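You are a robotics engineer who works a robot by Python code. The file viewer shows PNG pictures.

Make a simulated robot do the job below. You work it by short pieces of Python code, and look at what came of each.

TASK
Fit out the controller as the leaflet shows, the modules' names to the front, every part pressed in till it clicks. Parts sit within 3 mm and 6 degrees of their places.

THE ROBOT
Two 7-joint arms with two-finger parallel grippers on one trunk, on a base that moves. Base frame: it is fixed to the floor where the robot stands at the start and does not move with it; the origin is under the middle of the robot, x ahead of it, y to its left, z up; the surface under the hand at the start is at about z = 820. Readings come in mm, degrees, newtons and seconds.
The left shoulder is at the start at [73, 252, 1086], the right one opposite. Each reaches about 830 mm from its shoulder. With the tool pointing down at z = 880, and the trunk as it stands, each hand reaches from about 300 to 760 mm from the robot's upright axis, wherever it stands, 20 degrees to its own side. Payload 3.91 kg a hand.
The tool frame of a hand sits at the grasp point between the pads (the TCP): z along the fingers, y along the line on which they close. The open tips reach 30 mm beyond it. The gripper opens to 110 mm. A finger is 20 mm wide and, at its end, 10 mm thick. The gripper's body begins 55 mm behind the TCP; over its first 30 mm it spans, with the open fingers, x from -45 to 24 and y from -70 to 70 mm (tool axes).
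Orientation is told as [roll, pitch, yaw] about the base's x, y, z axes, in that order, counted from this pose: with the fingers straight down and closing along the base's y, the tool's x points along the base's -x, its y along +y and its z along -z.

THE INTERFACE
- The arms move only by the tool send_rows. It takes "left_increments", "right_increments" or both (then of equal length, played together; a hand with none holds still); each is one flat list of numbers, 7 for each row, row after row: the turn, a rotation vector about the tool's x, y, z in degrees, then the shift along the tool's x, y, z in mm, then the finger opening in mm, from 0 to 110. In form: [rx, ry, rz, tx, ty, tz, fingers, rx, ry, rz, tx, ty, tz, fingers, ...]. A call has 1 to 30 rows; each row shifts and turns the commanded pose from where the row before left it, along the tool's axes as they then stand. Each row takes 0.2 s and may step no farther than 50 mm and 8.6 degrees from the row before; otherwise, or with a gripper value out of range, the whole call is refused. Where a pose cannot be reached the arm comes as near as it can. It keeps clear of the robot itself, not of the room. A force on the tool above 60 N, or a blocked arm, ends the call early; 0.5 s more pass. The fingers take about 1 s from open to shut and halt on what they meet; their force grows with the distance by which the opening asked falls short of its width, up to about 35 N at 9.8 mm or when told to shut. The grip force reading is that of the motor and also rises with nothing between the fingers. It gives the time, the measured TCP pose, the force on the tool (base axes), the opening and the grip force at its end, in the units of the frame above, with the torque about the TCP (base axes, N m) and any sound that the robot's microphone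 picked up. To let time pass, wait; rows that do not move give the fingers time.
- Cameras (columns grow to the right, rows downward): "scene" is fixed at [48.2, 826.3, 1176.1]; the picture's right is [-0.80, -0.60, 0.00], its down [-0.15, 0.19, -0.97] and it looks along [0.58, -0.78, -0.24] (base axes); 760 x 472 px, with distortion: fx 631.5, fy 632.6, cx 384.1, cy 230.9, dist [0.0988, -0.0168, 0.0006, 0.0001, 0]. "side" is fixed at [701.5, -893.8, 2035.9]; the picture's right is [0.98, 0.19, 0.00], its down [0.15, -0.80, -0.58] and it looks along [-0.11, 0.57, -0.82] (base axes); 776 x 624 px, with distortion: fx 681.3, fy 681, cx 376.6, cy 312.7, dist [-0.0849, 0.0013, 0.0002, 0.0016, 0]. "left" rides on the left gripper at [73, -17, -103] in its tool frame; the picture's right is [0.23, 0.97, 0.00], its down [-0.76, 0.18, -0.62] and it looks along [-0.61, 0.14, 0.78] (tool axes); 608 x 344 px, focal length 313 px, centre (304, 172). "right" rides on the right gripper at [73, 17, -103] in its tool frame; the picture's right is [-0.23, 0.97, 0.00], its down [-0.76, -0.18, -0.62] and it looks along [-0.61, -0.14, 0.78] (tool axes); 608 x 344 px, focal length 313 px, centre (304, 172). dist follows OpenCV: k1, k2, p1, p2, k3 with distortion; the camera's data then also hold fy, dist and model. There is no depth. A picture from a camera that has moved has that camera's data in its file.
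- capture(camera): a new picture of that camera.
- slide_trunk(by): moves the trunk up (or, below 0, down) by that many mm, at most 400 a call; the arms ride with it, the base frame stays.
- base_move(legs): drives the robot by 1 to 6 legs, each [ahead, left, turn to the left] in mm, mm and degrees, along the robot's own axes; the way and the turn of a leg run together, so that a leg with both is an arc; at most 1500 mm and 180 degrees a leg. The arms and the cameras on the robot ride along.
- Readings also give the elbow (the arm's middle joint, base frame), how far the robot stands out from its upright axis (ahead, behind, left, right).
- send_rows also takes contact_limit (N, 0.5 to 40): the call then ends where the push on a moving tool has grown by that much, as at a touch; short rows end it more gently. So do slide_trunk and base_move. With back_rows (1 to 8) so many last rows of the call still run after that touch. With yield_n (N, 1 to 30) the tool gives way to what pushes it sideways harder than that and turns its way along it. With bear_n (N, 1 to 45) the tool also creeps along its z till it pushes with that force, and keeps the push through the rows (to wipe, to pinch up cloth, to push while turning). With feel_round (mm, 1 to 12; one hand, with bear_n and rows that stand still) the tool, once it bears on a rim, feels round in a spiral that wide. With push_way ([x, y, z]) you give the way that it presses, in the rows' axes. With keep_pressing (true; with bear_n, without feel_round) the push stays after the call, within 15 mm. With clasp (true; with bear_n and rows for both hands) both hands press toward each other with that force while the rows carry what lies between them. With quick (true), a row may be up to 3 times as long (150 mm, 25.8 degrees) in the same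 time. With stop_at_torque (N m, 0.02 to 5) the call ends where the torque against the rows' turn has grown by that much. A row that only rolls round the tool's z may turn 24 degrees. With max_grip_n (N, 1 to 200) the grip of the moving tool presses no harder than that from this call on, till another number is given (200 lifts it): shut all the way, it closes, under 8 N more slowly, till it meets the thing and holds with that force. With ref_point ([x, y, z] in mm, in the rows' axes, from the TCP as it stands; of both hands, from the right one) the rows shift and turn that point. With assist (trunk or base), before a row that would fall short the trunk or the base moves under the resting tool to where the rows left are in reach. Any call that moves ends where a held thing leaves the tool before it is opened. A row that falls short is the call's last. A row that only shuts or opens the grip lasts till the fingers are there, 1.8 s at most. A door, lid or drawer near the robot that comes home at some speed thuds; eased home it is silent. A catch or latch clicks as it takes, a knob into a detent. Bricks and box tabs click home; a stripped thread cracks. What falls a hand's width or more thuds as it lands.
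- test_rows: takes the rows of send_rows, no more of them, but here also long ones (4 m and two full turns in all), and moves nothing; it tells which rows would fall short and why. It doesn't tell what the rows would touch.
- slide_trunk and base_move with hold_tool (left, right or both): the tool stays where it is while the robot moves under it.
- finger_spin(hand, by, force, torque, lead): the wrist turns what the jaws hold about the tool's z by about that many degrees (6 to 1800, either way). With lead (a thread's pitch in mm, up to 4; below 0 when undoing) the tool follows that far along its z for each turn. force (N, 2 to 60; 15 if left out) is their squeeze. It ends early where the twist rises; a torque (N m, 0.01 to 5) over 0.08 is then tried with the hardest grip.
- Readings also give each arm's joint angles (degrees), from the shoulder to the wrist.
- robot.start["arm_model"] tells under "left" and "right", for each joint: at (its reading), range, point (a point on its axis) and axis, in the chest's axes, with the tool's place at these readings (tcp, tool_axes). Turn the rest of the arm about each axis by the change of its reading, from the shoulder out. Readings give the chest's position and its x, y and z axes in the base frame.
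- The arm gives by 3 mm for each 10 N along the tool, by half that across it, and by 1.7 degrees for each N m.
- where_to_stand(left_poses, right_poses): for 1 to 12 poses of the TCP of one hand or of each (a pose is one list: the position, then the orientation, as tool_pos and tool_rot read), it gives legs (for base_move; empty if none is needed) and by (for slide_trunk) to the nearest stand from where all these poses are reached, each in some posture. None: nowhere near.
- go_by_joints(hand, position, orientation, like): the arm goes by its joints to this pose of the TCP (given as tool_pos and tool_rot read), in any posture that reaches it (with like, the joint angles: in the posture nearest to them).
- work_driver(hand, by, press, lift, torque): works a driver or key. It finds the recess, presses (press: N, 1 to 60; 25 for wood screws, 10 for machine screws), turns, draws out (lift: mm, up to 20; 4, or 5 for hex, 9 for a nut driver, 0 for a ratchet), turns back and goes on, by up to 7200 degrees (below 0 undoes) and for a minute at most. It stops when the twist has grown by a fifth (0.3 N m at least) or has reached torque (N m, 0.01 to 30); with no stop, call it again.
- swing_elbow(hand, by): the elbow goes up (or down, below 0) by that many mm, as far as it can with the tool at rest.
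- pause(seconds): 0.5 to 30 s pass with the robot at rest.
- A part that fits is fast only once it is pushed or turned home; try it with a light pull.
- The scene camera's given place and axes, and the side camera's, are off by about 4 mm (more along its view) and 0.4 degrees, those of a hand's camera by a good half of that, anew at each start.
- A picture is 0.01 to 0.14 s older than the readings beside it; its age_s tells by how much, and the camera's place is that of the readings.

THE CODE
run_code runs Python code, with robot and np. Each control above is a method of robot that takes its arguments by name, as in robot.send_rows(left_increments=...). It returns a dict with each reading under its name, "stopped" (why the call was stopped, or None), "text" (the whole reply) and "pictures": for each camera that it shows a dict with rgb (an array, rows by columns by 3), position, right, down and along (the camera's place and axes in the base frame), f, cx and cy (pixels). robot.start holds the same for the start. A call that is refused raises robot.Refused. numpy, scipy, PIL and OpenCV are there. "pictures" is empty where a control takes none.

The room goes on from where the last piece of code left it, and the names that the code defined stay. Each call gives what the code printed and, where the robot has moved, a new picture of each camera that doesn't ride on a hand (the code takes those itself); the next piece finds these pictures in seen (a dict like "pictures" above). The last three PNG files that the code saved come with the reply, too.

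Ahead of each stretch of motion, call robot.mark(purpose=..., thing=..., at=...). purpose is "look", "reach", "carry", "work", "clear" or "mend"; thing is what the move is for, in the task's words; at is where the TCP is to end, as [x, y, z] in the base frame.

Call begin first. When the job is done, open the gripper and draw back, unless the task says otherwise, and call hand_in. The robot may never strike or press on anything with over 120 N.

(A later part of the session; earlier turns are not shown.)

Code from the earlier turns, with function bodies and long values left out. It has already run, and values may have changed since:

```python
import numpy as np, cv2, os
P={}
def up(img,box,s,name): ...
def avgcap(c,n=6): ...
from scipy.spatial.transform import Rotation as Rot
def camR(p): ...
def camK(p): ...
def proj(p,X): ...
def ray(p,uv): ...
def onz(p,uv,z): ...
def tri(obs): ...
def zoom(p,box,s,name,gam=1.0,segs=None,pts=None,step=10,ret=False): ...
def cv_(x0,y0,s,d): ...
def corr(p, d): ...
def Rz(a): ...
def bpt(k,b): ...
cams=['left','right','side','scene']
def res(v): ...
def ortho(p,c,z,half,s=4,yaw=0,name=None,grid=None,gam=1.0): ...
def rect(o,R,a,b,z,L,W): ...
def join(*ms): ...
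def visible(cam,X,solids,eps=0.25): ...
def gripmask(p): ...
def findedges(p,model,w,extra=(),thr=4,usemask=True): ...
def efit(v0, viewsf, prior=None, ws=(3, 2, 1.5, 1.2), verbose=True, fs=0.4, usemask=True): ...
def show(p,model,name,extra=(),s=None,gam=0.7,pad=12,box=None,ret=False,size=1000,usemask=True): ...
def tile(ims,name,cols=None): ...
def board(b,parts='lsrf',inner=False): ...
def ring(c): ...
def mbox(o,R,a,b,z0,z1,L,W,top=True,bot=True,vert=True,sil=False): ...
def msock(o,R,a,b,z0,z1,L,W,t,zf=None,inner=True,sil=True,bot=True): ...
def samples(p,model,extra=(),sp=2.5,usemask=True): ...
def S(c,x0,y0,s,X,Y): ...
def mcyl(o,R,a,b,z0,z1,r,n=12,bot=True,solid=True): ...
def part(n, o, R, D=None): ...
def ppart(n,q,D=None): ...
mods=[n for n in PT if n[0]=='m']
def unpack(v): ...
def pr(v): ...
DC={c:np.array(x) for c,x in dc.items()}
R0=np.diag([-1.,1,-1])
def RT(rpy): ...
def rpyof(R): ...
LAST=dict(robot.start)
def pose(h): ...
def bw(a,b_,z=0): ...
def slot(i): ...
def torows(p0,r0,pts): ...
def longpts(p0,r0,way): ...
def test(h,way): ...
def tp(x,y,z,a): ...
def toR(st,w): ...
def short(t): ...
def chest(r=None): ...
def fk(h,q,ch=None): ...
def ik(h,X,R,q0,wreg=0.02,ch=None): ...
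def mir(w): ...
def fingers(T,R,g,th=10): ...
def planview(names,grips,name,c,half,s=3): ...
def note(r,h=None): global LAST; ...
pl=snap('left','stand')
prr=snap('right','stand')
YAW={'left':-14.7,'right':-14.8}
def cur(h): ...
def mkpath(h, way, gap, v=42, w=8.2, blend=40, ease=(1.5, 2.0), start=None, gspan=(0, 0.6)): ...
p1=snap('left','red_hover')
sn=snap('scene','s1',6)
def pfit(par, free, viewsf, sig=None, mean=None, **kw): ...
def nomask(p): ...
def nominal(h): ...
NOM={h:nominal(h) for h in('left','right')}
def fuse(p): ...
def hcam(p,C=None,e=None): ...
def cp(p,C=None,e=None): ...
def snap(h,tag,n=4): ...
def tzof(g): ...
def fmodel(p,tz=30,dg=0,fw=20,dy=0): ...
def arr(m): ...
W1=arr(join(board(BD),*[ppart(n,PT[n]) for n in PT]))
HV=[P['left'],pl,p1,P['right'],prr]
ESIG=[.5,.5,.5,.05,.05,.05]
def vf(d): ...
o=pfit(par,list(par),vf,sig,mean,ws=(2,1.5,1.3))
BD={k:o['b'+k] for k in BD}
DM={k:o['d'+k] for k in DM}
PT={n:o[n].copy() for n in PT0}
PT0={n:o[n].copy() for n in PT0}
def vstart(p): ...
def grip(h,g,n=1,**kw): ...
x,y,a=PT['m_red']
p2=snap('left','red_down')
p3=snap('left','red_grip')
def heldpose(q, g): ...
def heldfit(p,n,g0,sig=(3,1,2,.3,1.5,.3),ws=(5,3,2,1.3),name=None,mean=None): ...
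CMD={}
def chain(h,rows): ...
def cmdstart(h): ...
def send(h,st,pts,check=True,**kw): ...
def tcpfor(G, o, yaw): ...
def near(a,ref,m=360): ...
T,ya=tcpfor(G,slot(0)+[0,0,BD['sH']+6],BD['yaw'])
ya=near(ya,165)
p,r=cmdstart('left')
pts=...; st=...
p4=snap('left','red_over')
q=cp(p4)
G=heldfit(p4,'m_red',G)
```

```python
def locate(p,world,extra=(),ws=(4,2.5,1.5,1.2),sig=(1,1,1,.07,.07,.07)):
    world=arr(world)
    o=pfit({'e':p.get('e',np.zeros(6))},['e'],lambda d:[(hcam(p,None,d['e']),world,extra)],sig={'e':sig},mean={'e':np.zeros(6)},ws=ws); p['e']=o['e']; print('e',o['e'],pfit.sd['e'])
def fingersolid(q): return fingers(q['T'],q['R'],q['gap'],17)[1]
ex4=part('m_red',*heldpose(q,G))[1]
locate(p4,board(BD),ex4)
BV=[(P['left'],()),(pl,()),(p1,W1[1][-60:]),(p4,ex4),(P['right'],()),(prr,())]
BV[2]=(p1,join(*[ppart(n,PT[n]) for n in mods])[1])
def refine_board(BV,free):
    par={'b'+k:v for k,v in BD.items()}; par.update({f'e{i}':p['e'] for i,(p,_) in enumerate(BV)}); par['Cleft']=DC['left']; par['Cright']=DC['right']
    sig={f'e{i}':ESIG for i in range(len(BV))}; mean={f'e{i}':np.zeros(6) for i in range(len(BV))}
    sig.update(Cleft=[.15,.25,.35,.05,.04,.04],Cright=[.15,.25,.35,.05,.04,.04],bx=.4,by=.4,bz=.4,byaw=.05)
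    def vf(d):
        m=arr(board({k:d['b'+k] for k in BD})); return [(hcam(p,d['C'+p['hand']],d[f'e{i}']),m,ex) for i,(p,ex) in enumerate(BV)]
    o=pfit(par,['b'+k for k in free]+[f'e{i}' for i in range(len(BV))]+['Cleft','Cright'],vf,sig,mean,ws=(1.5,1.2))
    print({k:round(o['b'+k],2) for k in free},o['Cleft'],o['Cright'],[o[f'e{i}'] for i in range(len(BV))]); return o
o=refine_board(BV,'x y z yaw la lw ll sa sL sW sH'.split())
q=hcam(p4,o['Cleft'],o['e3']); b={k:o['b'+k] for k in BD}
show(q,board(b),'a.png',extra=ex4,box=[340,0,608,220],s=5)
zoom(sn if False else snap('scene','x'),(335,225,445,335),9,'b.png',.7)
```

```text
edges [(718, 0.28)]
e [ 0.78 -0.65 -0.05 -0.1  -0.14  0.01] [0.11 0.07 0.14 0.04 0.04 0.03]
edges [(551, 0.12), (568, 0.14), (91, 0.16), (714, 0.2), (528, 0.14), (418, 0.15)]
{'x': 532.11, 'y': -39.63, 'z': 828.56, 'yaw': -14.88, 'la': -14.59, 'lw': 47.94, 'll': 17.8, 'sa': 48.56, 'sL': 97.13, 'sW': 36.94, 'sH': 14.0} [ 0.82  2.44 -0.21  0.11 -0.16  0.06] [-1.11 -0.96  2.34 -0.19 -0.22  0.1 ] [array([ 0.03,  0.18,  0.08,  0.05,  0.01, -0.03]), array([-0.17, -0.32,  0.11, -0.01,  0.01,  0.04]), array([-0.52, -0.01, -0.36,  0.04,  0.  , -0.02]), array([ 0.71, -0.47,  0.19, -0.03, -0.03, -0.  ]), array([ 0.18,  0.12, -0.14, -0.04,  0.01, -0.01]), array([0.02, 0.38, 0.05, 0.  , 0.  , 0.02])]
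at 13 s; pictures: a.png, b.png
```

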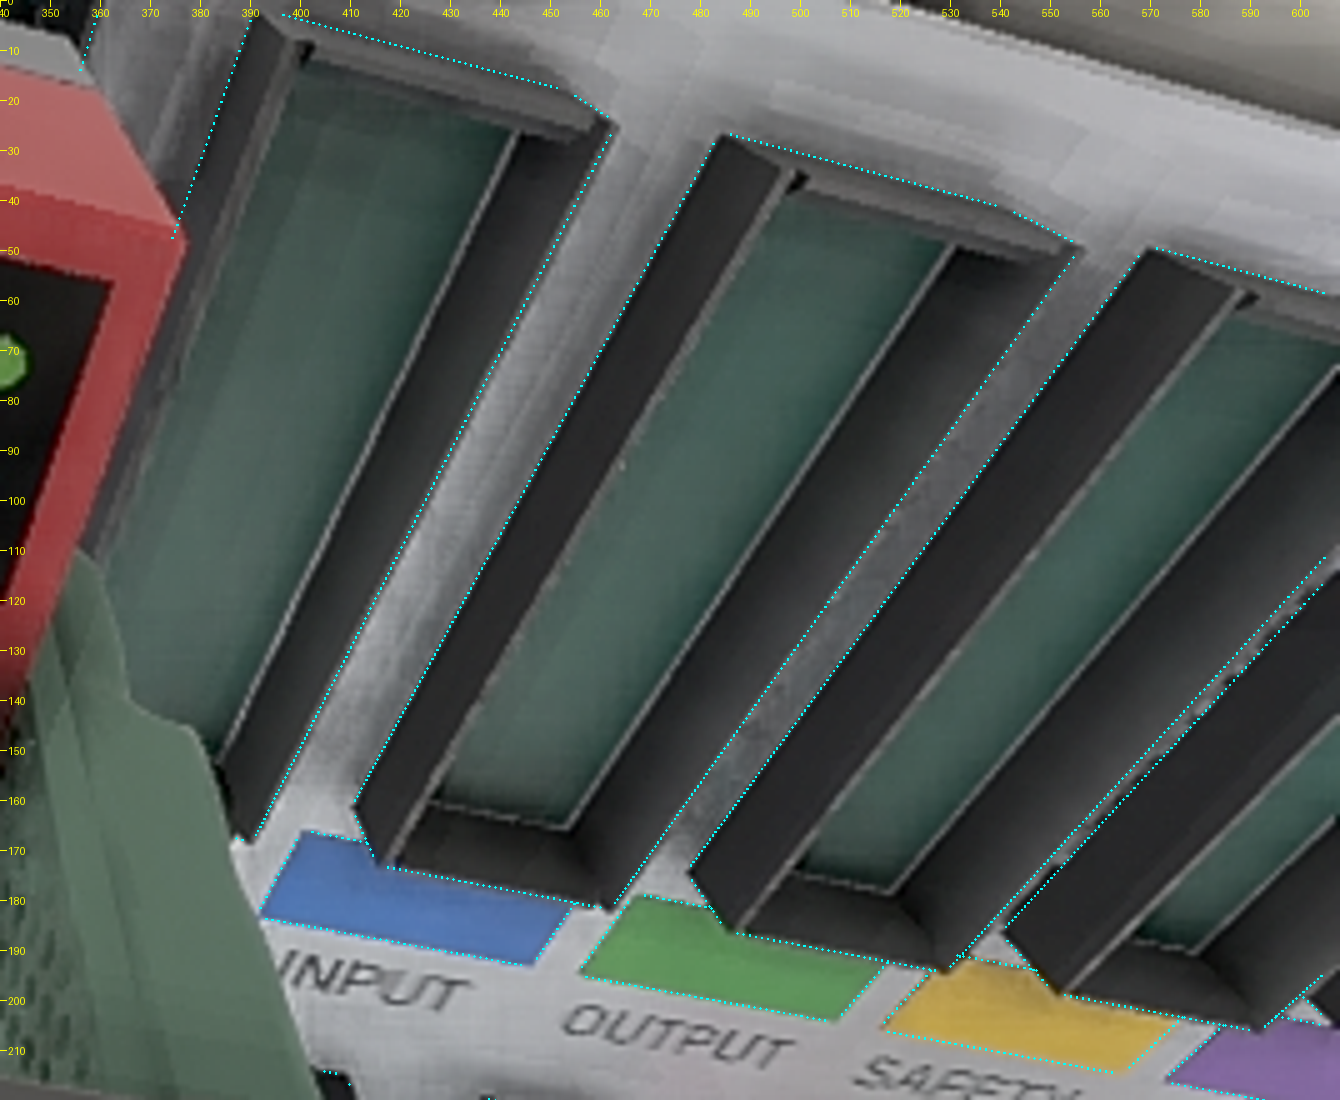

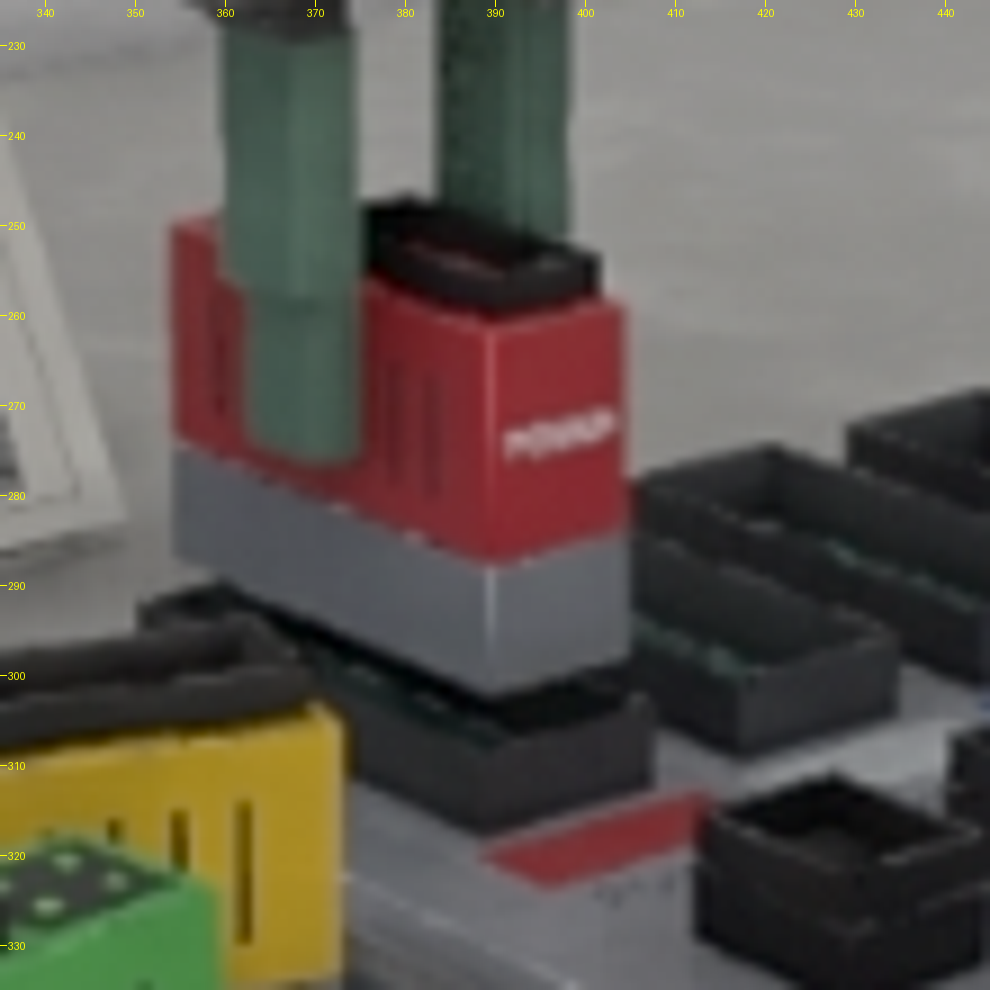

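```python
for k in BD: BD[k]=o['b'+k]
DC['left']=o['Cleft']; DC['right']=o['Cright']
for i,(p,_) in enumerate(BV): p['e']=o[f'e{i}']
G=heldfit(p4,'m_red',G,ws=(2,1.3))
def offs(p,G,o_,yaw):
    q=cp(p); u,R=heldpose(q,G); d=Rz(-BD['yaw'])@(u-o_); e=Rot.from_matrix(Rz(-yaw)@R).as_euler('xyz',degrees=True); e[2]=near(e[2],0,180)
    print('part - seat (board axes)',d,'angles',e); return d,e
offs(p4,G,slot(0),BD['yaw'])
def lower(h,p,G,seat,yaw,g,over=1.5,step=4.,first=4.,**kw):
    s0=vstart(p); T,ya=tcpfor(G,seat,yaw); ya=near(ya,s0[1][2],180)
    z0=s0[0][2]-first; z1=T[2]-over; n=int(np.ceil((z0-z1)/step))
    pts=[(np.array([T[0],T[1],z]),np.array([0,0,ya]),g) for z in np.linspace(z0,z1,n+1)]
    r=send(h,s0,pts,**kw); print('   above seat',round(r[h+'_tool_pos'][2]-T[2],1),'seat TCP',T); return r,T,ya
robot.mark(purpose='work',thing='red POWER module into its slot',at=[614.,83.,890.5])
r,Ts,ya=lower('left',p4,G,slot(0),BD['yaw'],15,contact_limit=12)
print(r['text'])
```

```text
edges [(421, 0.23)]
held [ -1.59   0.08 -61.93  -0.15   0.02 180.17] [0.08 0.04 0.13 0.05 0.08 0.05]
part - seat (board axes) [ 0.15 -0.53 23.13] angles [-0.18  0.04  0.08]
t 14.8 pos [613.5, 83.7, 895.5] rot [0.0, 0.1, 165.0] F [-1.5, -0.4, -1.9] M [0.04, -0.09, 0.05] gap 29.6 grip 35.3 | stopped in row 7 (left hand): the force on the tool changed by as much as was asked; the commanded pose now lies on the row's line, as far along as the tool got | left joints allow a turn about the tool's z of: [240.0, -100.0] / stopped in row 7 (left hand): the force on the tool changed by as much as was asked; the commanded pose now lies on the row's line, as far along as the tool got
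   rows 7 off target [ 0.  -0.   6.5] [0.   0.1  0.05] off cmd [-0.6 -0.2  8.7] [0.03 0.08 0.1 ] q [133.3, 35.6, -105.0, 112.0, -83.4, 79.2, 74.3]
   above seat 5.0 seat TCP [613.46  83.72 890.5 ]
clock: 14.8
left_tool_pos: [613.5, 83.7, 895.5]
left_tool_rot: [0.0, 0.1, 165.0]
left_wrist_force: [-1.5, -0.4, -1.9]
left_wrist_torque: [0.04, -0.09, 0.05]
left_finger_gap: 29.6
left_grip_force: 35.3
left_joint angles: [133.3, 35.6, -105.0, 112.0, -83.4, 79.2, 74.3]
left_elbow: [578.8, 385.6, 1141.1]
right_tool_pos: [388.5, -276.5, 1164.4]
right_tool_rot: [0.0, 0.0, -14.8]
right_wrist_force: [0.9, -0.5, -0.1]
right_wrist_torque: [0.02, 0.01, 0.02]
right_finger_gap: 110.1
right_grip_force: 0.1
right_joint angles: [25.8, 133.9, 39.5, 118.5, 142.5, -90.7, 47.0]
right_elbow: [119.0, -423.3, 1326.3]
left joints allow a turn about the tool's z of: [240.0, -100.0]
trunk travel left (down, up): [-349.0, 165.0]
robot x, y, heading: [131.3, 70.3, -14.8]
stands out: [566.0, 306.0, 491.0, 558.0]
chest position: [182.7, 54.5, 1095.3]
chest axes: [[0.8304, -0.2196, -0.512], [0.2557, 0.9668, 0.0], [0.495, -0.1309, 0.859]]
stopped in row 7 (left hand): the force on the tool changed by as much as was asked; the commanded pose now lies on the row's line, as far along as the tool got
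at 15 s; pictures: scene, side
```

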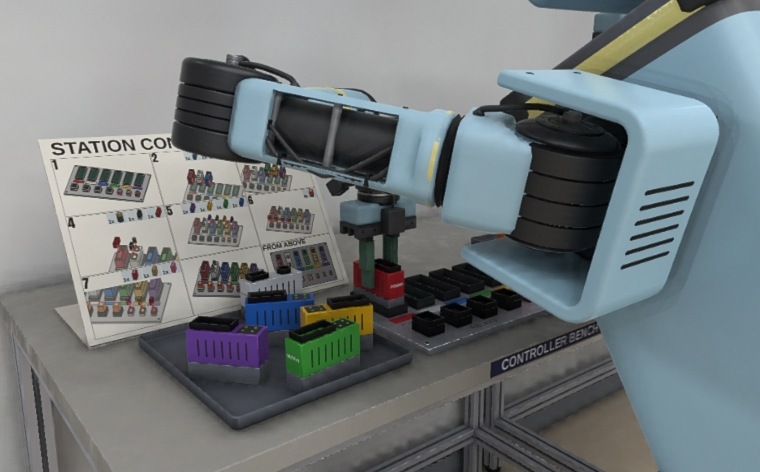

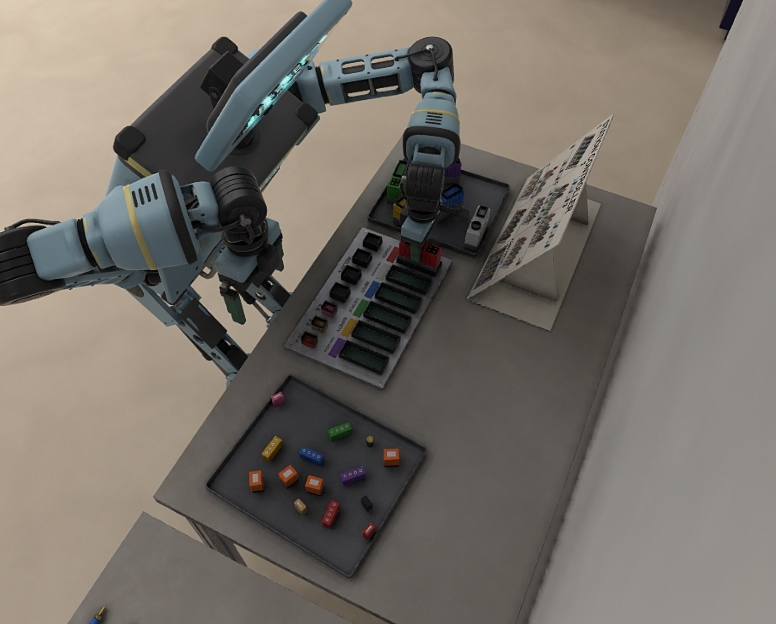

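```python
r=robot.send_rows(left_increments=[0,0,0,0,0,0,15.]*4,bear_n=25); note(r,'left'); print(r['text'][-600:])
p5=snap('left','red_pressed'); G2=heldfit(p5,'m_red',G); locate(p5,board(BD),part('m_red',*heldpose(cp(p5),G2))[1]); offs(p5,G2,slot(0),BD['yaw'])
zoom(snap('scene','x'),(335,225,445,335),8,'b.png',.7)
```

```text
t 15.8 pos [612.7, 83.9, 892.0] rot [-0.1, 0.2, 165.0] F [-0.4, 3.9, 21.8] M [0.21, 0.03, 0.02] gap 29.6 grip 34.6 | None | left joints allow a turn about the tool's z of: [240.0, -100.0] / heard: snap
8]
right_wrist_force: [-0.2, 0.3, 1.0]
right_mean force: [-0.08, 0.16, -0.02]
right_wrist_torque: [0.02, 0.01, 0.01]
right_finger_gap: 110.1
right_grip_force: 0.2
right_joint angles: [25.8, 133.9, 39.5, 118.6, 142.4, -90.6, 47.1]
right_elbow: [119.0, -423.3, 1326.3]
left joints allow a turn about the tool's z of: [240.0, -100.0]
trunk travel left (down, up): [-349.0, 165.0]
robot x, y, heading: [131.3, 70.3, -14.8]
stands out: [566.0, 307.0, 491.0, 558.0]
chest position: [180.4, 55.3, 1095.4]
chest axes: [[0.8313, -0.2197, -0.5106], [0.2555, 0.9668, 0.0], [0.4936, -0.1305, 0.8598]]
heard: snap
edges [(419, 0.26)]
held [ -1.02  -0.19 -61.96   0.1    0.47 180.01] [0.08 0.05 0.14 0.05 0.08 0.06]
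edges [(688, 0.17)]
e [ 0.35 -0.04  0.64  0.07 -0.12 -0.  ] [0.08 0.05 0.12 0.04 0.04 0.02]
part - seat (board axes) [0.04 0.28 1.81] angles [ 0.27  0.22 -0.09]
at 16 s; pictures: scene, side, b.png
```

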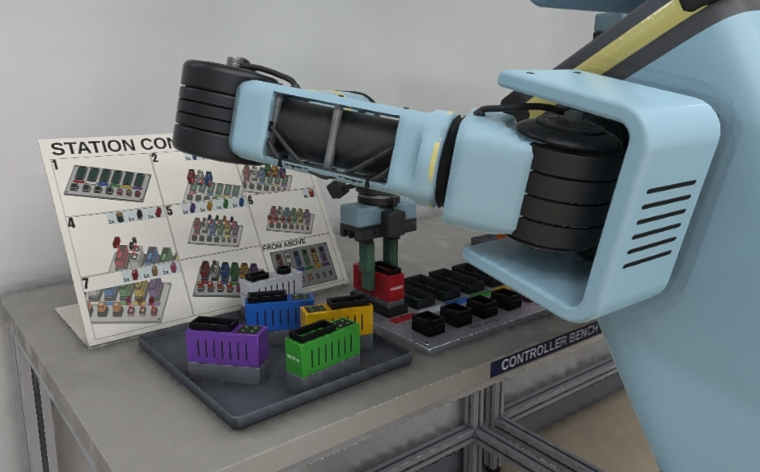

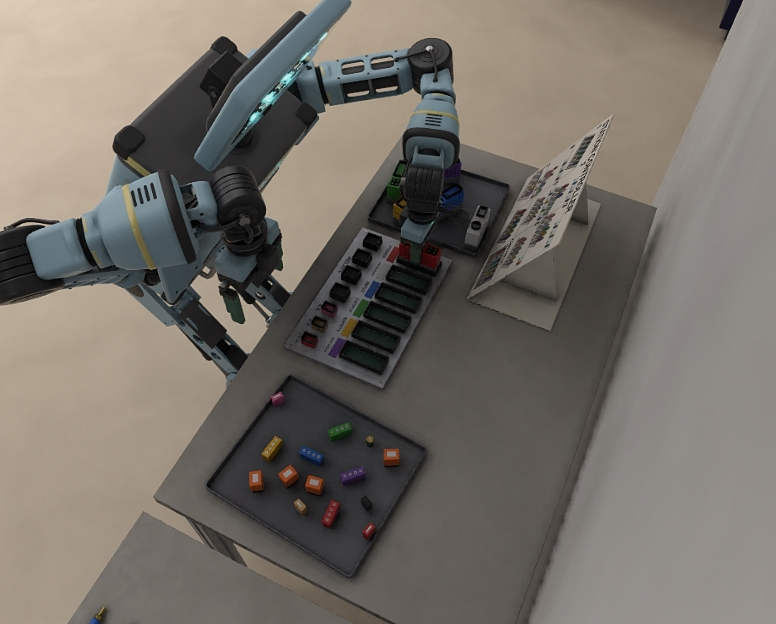

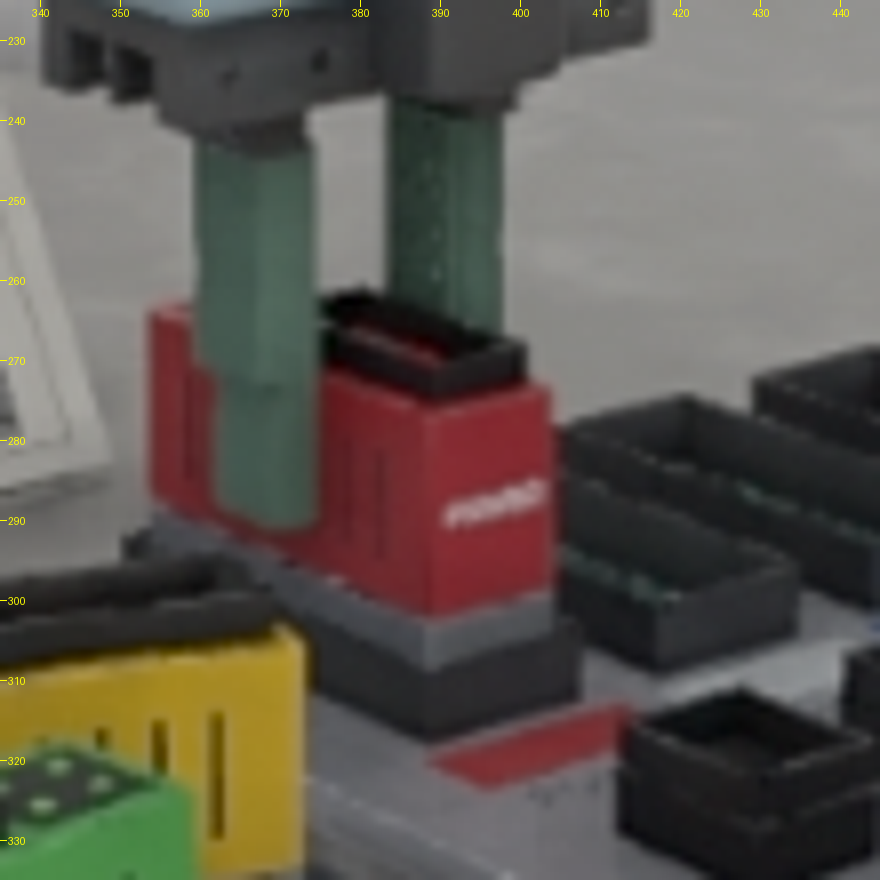

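```python
def pull(h,g,d=2.0):
    z0=LAST[h+'_tool_pos'][2]
    r=robot.send_rows(**{h+'_increments':[0,0,0,0,0,-d/2,float(g)]*2+[0,0,0,0,0,0,float(g)]*3}); note(r,h)
    print('   pull: mean force',r.get(h+'_mean force'),'rise',round(r[h+'_tool_pos'][2]-z0,1)); return r
robot.mark(purpose='work',thing='red POWER module: light pull',at=[613.,84.,893.])
r=pull('left',15,2.0)
```

```text
t 16.9 pos [612.7, 83.9, 892.0] rot [-0.1, 0.2, 165.0] F [-1.7, 3.5, 16.6] M [0.15, -0.01, 0.0] gap 29.6 grip 34.9 | None | left joints allow a turn about the tool's z of: [240.0, -100.0]
   pull: mean force [-1.1, 3.66, 17.16] rise 0.0
at 17 s; pictures: scene, side
```

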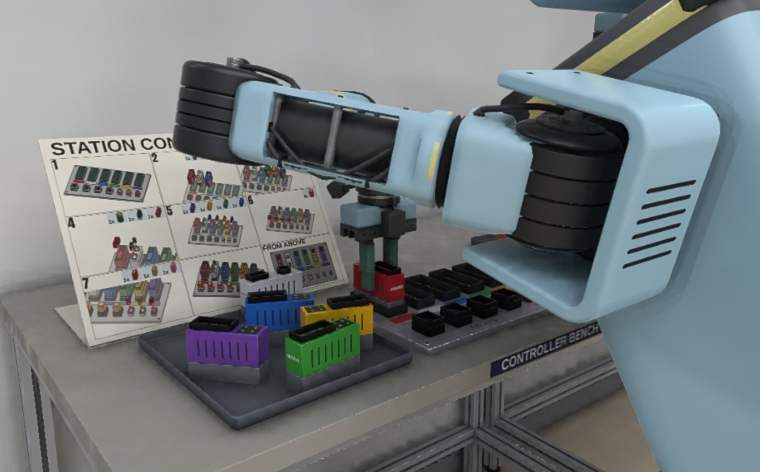

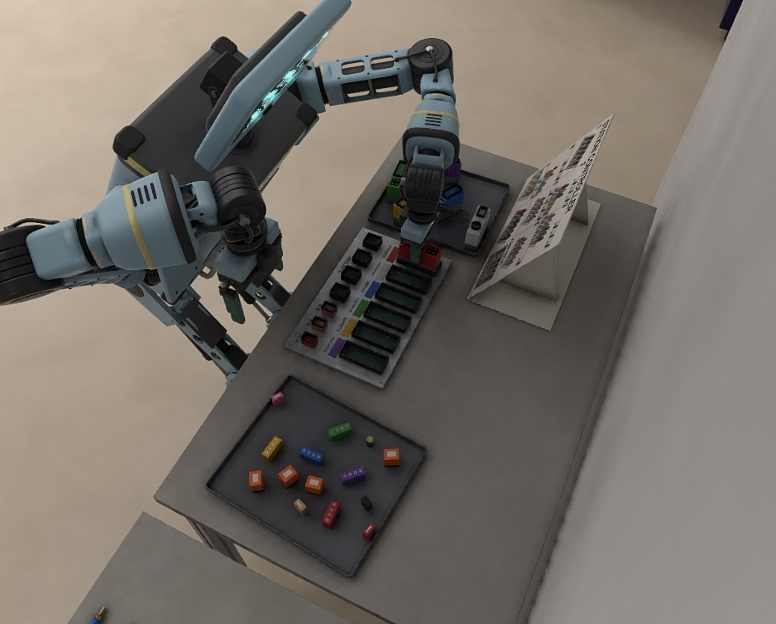

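```python
r=pull('left',15,7.0)
```

```text
t 18.0 pos [612.7, 83.9, 892.0] rot [-0.1, 0.2, 165.0] F [-0.4, 0.0, 2.5] M [0.07, -0.13, 0.0] gap 29.6 grip 35.2 | None | left joints allow a turn about the tool's z of: [240.0, -100.0]
   pull: mean force [-0.74, 0.83, 1.92] rise 0.0
at 18 s; pictures: scene, side
```

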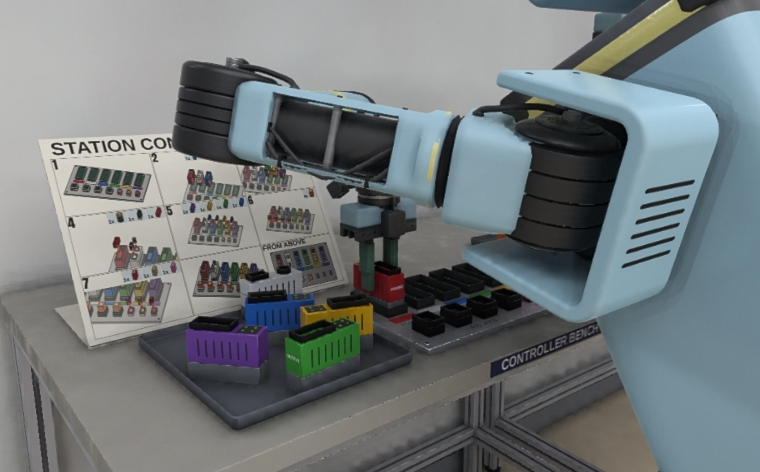

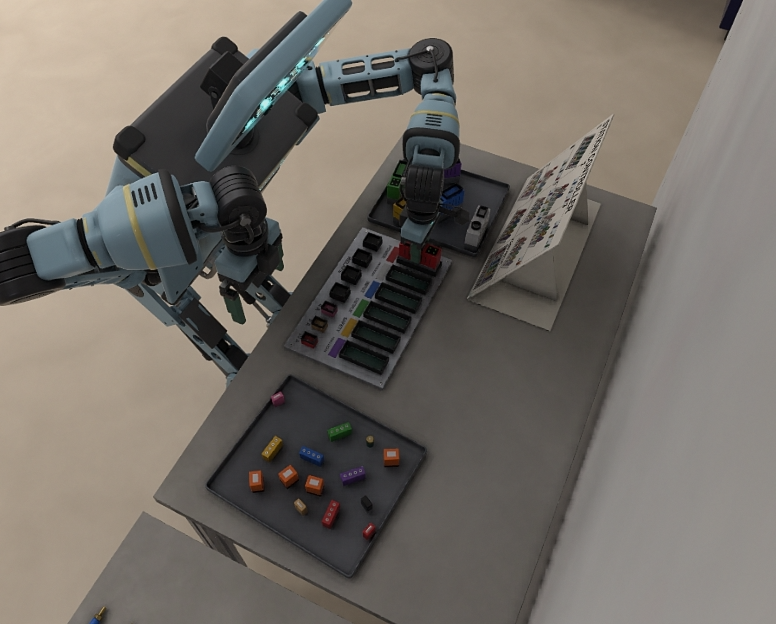

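```python
r=pull('left',15,3.2)
```

```text
t 19.1 pos [612.7, 84.0, 892.1] rot [-0.1, 0.2, 165.0] F [-1.5, 0.6, -6.7] M [0.0, -0.18, -0.03] gap 29.6 grip 34.9 | None | left joints allow a turn about the tool's z of: [240.0, -100.0]
   pull: mean force [-0.66, -0.14, -5.85] rise 0.1
at 19 s; pictures: scene, side
```

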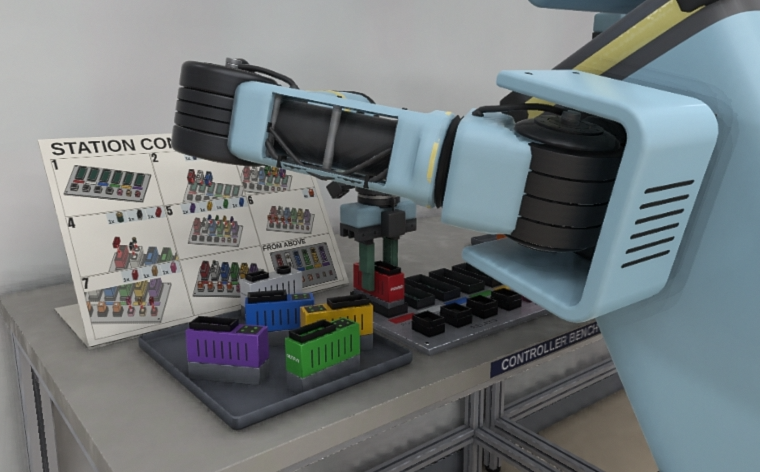

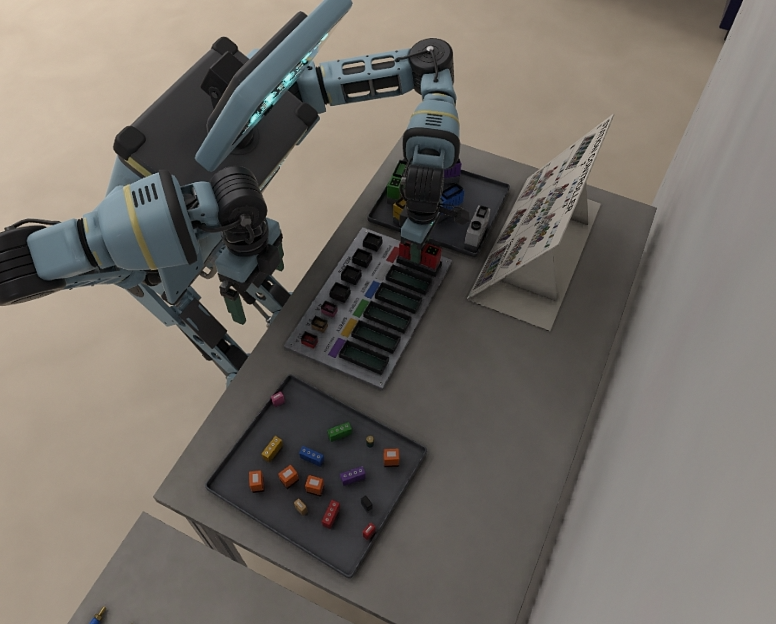

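```python
PLACED={}
ZS=1.6
PLACED['m_red']=np.r_[slot(0)[:2],BD['yaw'],BD['z']+ZS]; PT['m_red']=PLACED['m_red']
def world(skip=(),names=None):
    return join(board(BD),*[ppart(n,PT[n]) for n in (names or PT) if n not in skip])
def release_to(h,old,new,gopen,way,gnext,blend,v=40,dz=2.4):
    p,r=cur(h); p=p+[0,0,dz]
    robot.mark(purpose='clear',thing=old,at=[float(p[0]),float(p[1]),float(p[2]+45)])
    grip(h,gopen)
    robot.mark(purpose='reach',thing=new,at=[float(x) for x in way[-1][:3]])
    st,pts=mkpath(h,[(p[0],p[1],way[0][2],r[2])]+way,(gopen,gnext),v=v,blend=blend,start=(p,r),ease=(2,2.5),gspan=(.35,.75))
    CMD[h]=(p,RT(r)); return send(h,st,pts)
def measure(p,n,name='a.png',ws=(6,4,2,1.3),loc=True,size=800):
    ex=world(skip=[n])[1]
    if loc: locate(p,world(skip=[n]),ppart(n,PT[n])[1])
    q=cp(p); o=pfit({'q':PT[n][:3]},['q'],lambda d:[(q,ppart(n,d['q']),ex)],sig={'q':[4,4,3]},ws=ws)
    print(n,o['q'],'shift',o['q']-PT[n][:3]); PT[n]=o['q']
    if name: show(q,world(),name,box=[60,0,560,250],s=2.6)
x,y,a=PT['m_white']
release_to('left','red POWER module','white PROCESSOR module',42,[(x,y,968,a+180),(x,y,938,a+180)],44,[(25,30),(45,30)])
ph=snap('left','white_hover'); measure(ph,'m_white')
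```

```text
t 20.6 pos [612.9, 83.9, 892.5] rot [-0.1, 0.2, 165.0] F [0.4, 0.5, 1.6] M [-0.06, 0.03, 0.0] gap 41.4 grip 0.0 | None | left joints allow a turn about the tool's z of: [240.0, -100.0]
t 23.9 pos [733.9, 193.2, 937.6] rot [0.4, 0.2, 78.2] F [-0.2, 0.3, 0.1] M [0.02, 0.01, -0.01] gap 43.9 grip 0.2 | None | left joints allow a turn about the tool's z of: [130.0, -210.0]
   rows 15 off target [ 0.4  0.6 -0.4] [ 0.4   0.2  -0.34] off cmd [ 0.4  0.6 -0.4] [ 0.4   0.2  -0.34] q [132.1, 46.6, -99.2, 92.6, -82.0, 88.8, -41.6]
edges [(707, 0.25)]
e [ 0.98 -0.8  -0.87  0.14 -0.02  0.16] [0.11 0.15 0.2  0.04 0.04 0.04]
edges [(392, 0.3)]
m_white [ 733.55  192.32 -101.45] shift [ 0.09 -0.25  0.01]
at 24 s; pictures: scene, side, a.png
```

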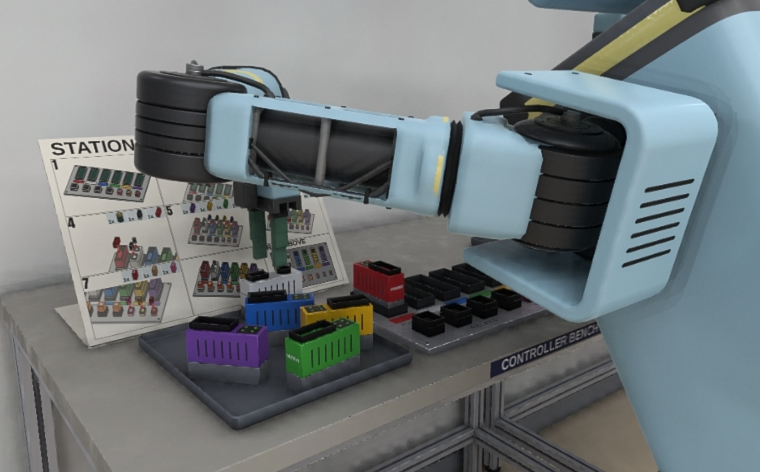

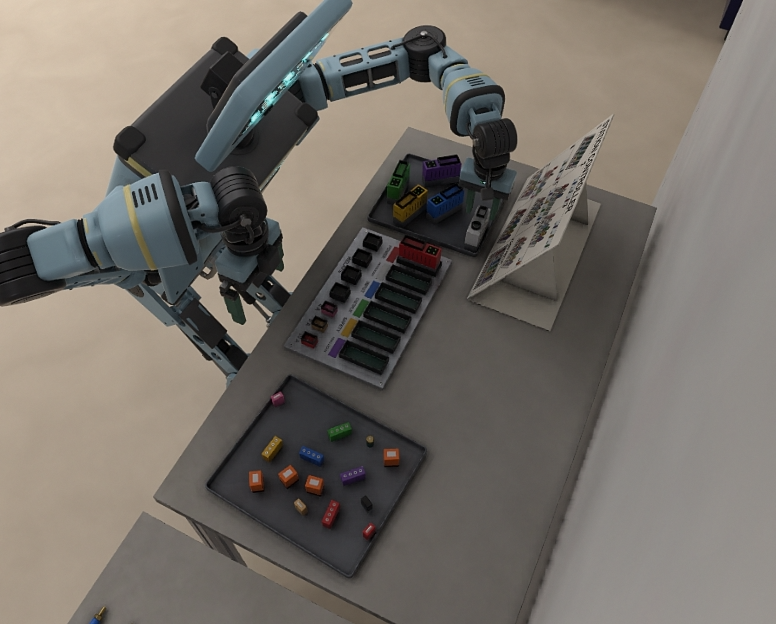

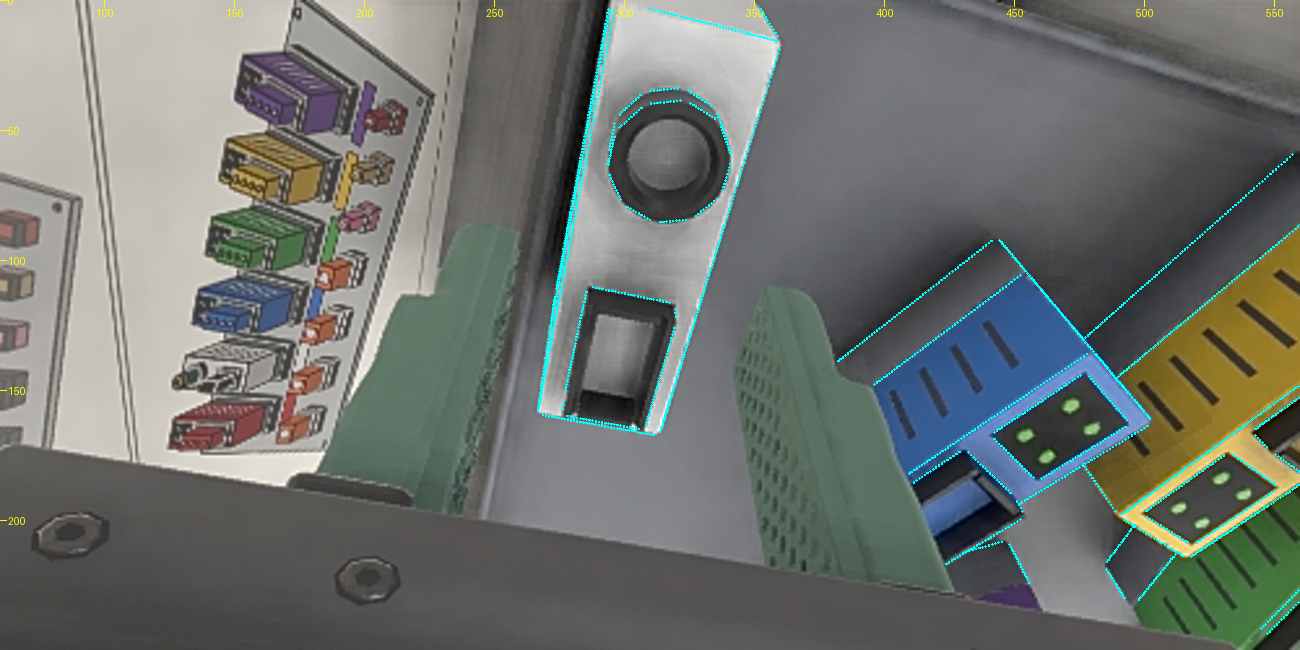

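```python
NAME={'m_red':'red POWER module','m_white':'white PROCESSOR module','m_blue':'blue INPUT module','m_green':'green OUTPUT module','m_yellow':'yellow SAFETY module','m_purple':'purple ANALOGUE module'}
def pick_module(n,ph,zc=990,g=44):
    x,y,a=PT[n][:3]; s0=vstart(ph); ya=near(a+180,s0[1][2])
    robot.mark(purpose='reach',thing=NAME[n],at=[float(x),float(y),886.])
    st,pts=mkpath('left',[(x,y,s0[0][2]-14,ya),(x,y,886,ya)],g,v=20,blend=6,start=s0)
    r=send('left',st,pts); assert r['stopped'] is None
    r=grip('left',15); assert 28<r['left_finger_gap']<31.5
    p=snap('left',n+'_grip'); q=cp(p)
    G=heldfit(p,n,[*(Rz(-ya)@(np.r_[x,y,DM['zt']+1]-q['T']))*[1,0,1],0,0,180])
    return G
def carry_module(n,i,G,zc=990):
    T,ya=tcpfor(G,slot(i)+[0,0,BD['sH']+5],BD['yaw']); ya=near(ya,165)
    p,r=cmdstart('left')
    st,pts=mkpath('left',[(p[0],p[1],zc,r[2]),(T[0],T[1],zc,ya),(*T,ya)],15,v=40,blend=[(28,40),(45,24)],start=(p,r),ease=(2,3))
    robot.mark(purpose='carry',thing=NAME[n],at=[float(T[0]),float(T[1]),892.])
    r=send('left',st,pts); assert r['stopped'] is None
    p=snap('left',n+'_over'); G=heldfit(p,n,G); hp=part(n,*heldpose(cp(p),G))
    locate(p,world(skip=[n]),hp[1]); q=cp(p); offs(p,G,slot(i),BD['yaw'])
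    show(q,join(world(skip=[n]),part(n,*heldpose(q,G))),'a.png',box=[0,0,608,260],s=2.3)
    return p,G
G=pick_module('m_white',ph)
po,G=carry_module('m_white',1,G)
```

```text
t 25.3 pos [731.7, 191.4, 887.1] rot [0.0, -0.2, 78.8] F [0.5, -0.1, -0.8] M [0.0, 0.01, -0.01] gap 43.9 grip 0.0 | None | left joints allow a turn about the tool's z of: [130.0, -210.0]
   rows 5 off target [-1.8 -0.9  1.1] [ 0.   -0.2   0.25] off cmd [ 0.1 -1.4 -0.5] [ 0.36 -0.15  0.15] q [127.3, 46.9, -100.6, 94.3, -86.2, 83.9, -39.5]
t 25.8 pos [731.8, 191.5, 887.1] rot [0.0, -0.2, 78.8] F [0.5, -0.7, -0.5] M [-0.02, 0.01, -0.01] gap 29.6 grip 35.7 | None | left joints allow a turn about the tool's z of: [130.0, -210.0]
edges [(342, 0.19)]
held [  1.07   0.08 -62.55  -0.15  -0.34 180.26] [0.06 0.05 0.14 0.05 0.07 0.07]
t 29.6 pos [601.7, 29.4, 908.8] rot [0.3, -0.4, 164.9] F [0.6, 0.3, -2.0] M [-0.01, -0.03, 0.0] gap 29.6 grip 34.6 | None | left joints allow a turn about the tool's z of: [250.0, -120.0]
   rows 17 off target [ 0.   0.5 -1.3] [ 0.3  -0.4   0.03] off cmd [ 0.   0.5 -1.3] [ 0.3  -0.4   0.03] q [133.8, 26.4, -103.5, 106.7, -80.4, 79.3, 77.7]
edges [(348, 0.21)]
held [  0.97   0.16 -62.9   -0.14  -0.62 180.37] [0.06 0.05 0.14 0.05 0.07 0.07]
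edges [(1144, 0.28)]
e [ 0.31 -0.01  0.26 -0.12 -0.16  0.09] [0.04 0.04 0.06 0.02 0.03 0.02]
part - seat (board axes) [ 0.12 -0.56 17.9 ] angles [-0.53 -0.41  0.2 ]
at 30 s; pictures: scene, side, a.png
```

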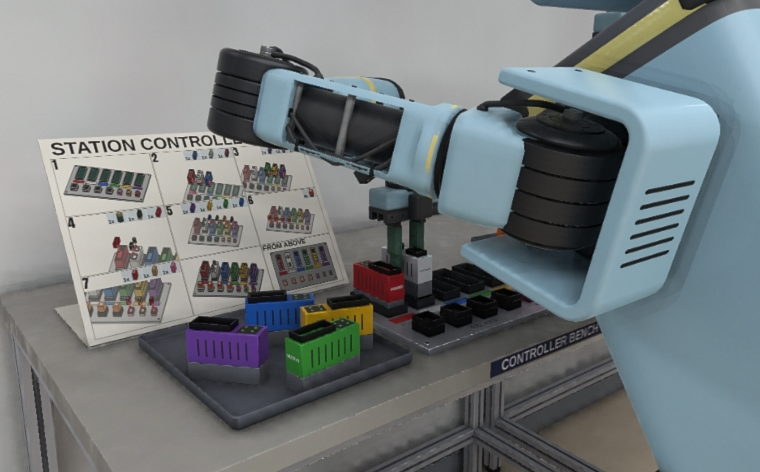

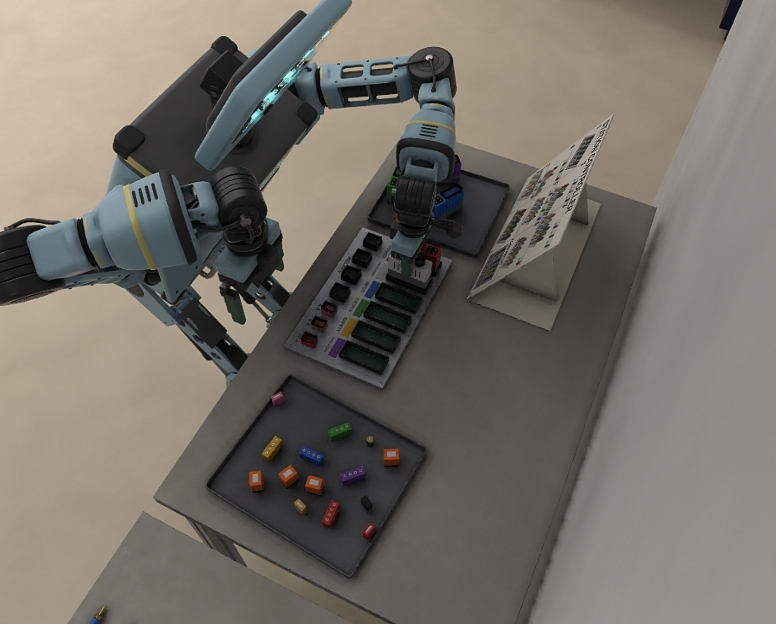

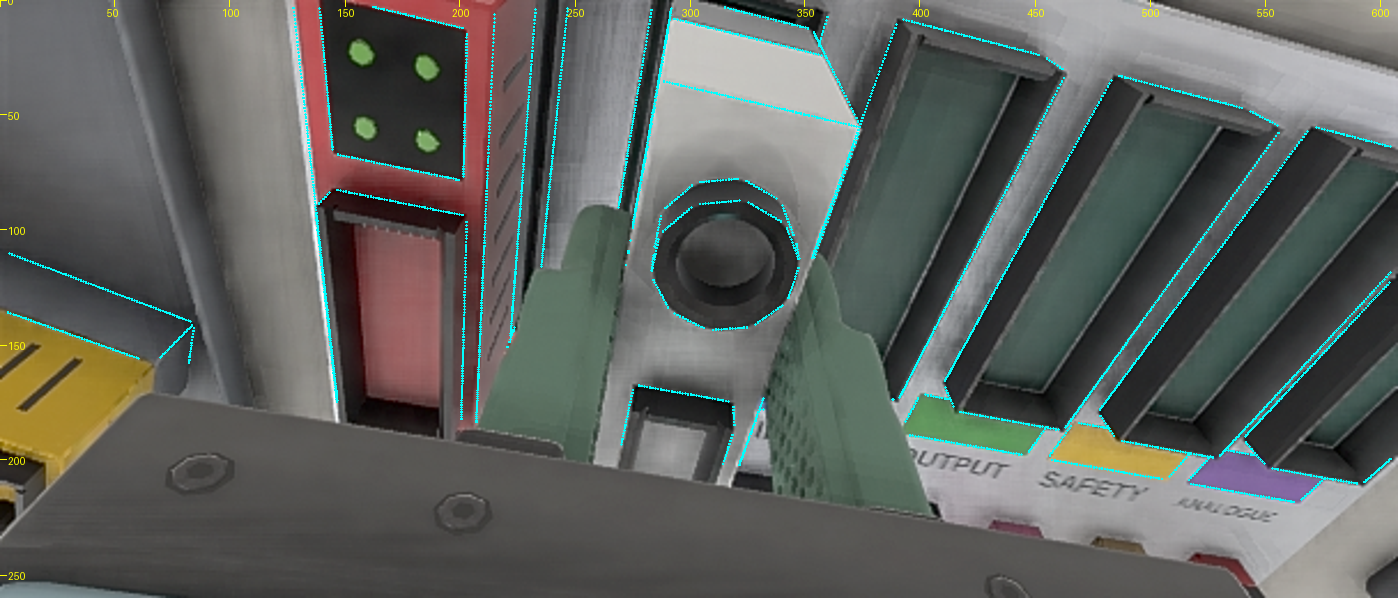

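```python
def pull(h,g,f=5.0,k=2.25):
    z0=LAST[h+'_tool_pos'][2]; d=(LAST[h+'_wrist_force'][2]+f)/k
    rows=sum([[0,0,0,0,0,-d*w,float(g)] for w in (.4,.35,.25,0,0,0)],[])
    r=robot.send_rows(**{h+'_increments':rows}); note(r,h)
    rise=r[h+'_tool_pos'][2]-z0
    print('   pull: mean force',r.get(h+'_mean force'),'rise',round(rise,1)); return r,rise
def press(h,g,f=25,n=4):
    r=robot.send_rows(**{h+'_increments':[0,0,0,0,0,0,float(g)]*n},bear_n=f); note(r,h); print('   mean',r.get(h+'_mean force')); return r
def seat_module(n,i,po,G):
    seat=slot(i)+[0,0,ZS]; T,_=tcpfor(G,seat,BD['yaw'])
    robot.mark(purpose='work',thing=NAME[n]+' into its slot',at=[float(x) for x in T])
    r,T,ya=lower('left',po,G,seat,BD['yaw'],15,over=-5,contact_limit=10)
    assert r['left_tool_pos'][2]-T[2]<8.5,'on the rim'
    r=press('left',15)
    assert 'heard' in r['text'],'no click'
    p=snap('left',n+'_in'); G2=heldfit(p,n,G); locate(p,world(skip=[n]),part(n,*heldpose(cp(p),G2))[1]); offs(p,G2,seat,BD['yaw'])
    robot.mark(purpose='work',thing=NAME[n]+': light pull',at=[float(x) for x in T])
    r,rise=pull('left',15)
    PT[n]=PLACED[n]=np.r_[seat[:2],BD['yaw'],seat[2]]
seat_module('m_white',1,po,G)
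```

```text
t 30.7 pos [602.1, 28.3, 900.5] rot [-0.1, 0.0, 164.9] F [0.4, -0.3, 2.6] M [0.03, 0.0, -0.01] gap 29.6 grip 35.6 | None | left joints allow a turn about the tool's z of: [250.0, -110.0]
   rows 3 off target [ 0.5 -0.7  2.4] [-0.1   0.    0.14] off cmd [ 0.7 -0.9  1.7] [ 0.29 -0.21  0.23] q [133.0, 26.1, -104.1, 106.9, -81.8, 78.8, 78.3]
   above seat 7.4 seat TCP [601.58  29.   893.07]
t 31.7 pos [601.1, 28.5, 892.5] rot [-0.1, -0.1, 164.8] F [-0.2, 2.9, 17.9] M [0.16, 0.28, -0.05] gap 29.6 grip 35.1 | None | left joints allow a turn about the tool's z of: [250.0, -90.0] / heard: snap
   mean [0.09, 1.43, 11.74]
edges [(344, 0.22)]
held [  1.     0.11 -62.81  -0.12  -0.52 180.33] [0.07 0.05 0.14 0.05 0.08 0.07]
edges [(1081, 0.26)]
e [ 0.25 -0.26  0.47 -0.03 -0.15  0.03] [0.03 0.04 0.07 0.03 0.03 0.02]
part - seat (board axes) [0.4  0.1  0.14] angles [-0.03 -0.52  0.08]
t 33.0 pos [601.1, 28.5, 892.6] rot [-0.1, -0.1, 164.8] F [-1.2, -1.4, -7.5] M [-0.03, 0.02, -0.05] gap 29.6 grip 35.1 | None | left joints allow a turn about the tool's z of: [250.0, -90.0]
   pull: mean force [-0.43, -1.05, -6.93] rise 0.1
at 33 s; pictures: scene, side
```

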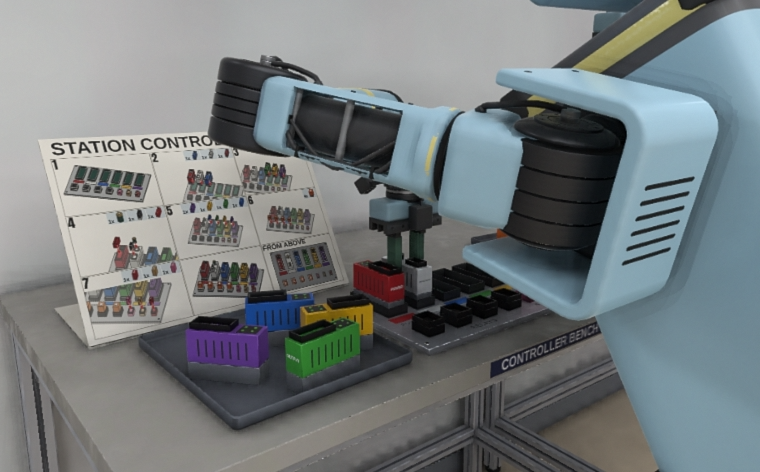

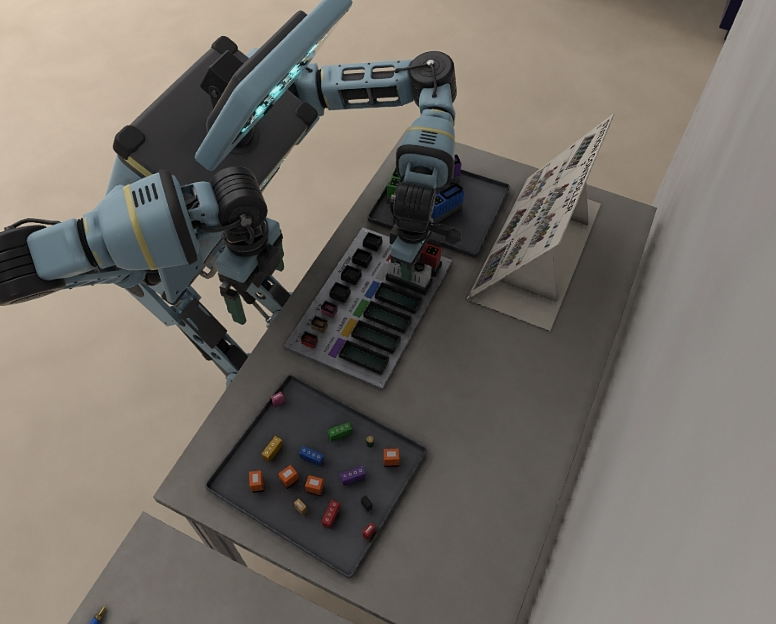

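```python
x,y,a=PT['m_blue']
release_to('left',NAME['m_white'],NAME['m_blue'],39,[(x,y,968,a+180),(x,y,938,a+180)],44,[(22,30),(45,30)],dz=3)
ph=snap('left','blue_hover'); measure(ph,'m_blue')
```

```text
t 34.5 pos [601.3, 28.4, 892.8] rot [-0.1, -0.1, 164.8] F [0.0, -0.4, 0.4] M [0.02, -0.03, 0.01] gap 38.5 grip 0.0 | None | left joints allow a turn about the tool's z of: [250.0, -90.0]
t 38.5 pos [650.4, 256.6, 938.6] rot [0.0, -0.1, 48.0] F [-0.4, -0.5, -0.2] M [0.01, 0.01, -0.02] gap 43.6 grip 0.0 | None | left joints allow a turn about the tool's z of: [100.0, -230.0]
   rows 18 off target [0.4 0.3 0.6] [ 0.  -0.1 -0.4] off cmd [0.4 0.3 0.6] [ 0.  -0.1 -0.4] q [129.6, 63.9, -94.4, 115.8, -84.8, 91.7, -65.4]
edges [(757, 0.3)]
e [-1.05 -0.57 -0.71  0.04 -0.13 -0.03] [0.06 0.08 0.14 0.05 0.04 0.03]
edges [(426, 0.38)]
m_blue [ 649.64  256.51 -131.17] shift [-0.4   0.17  0.43]
at 38 s; pictures: scene, side, a.png
```

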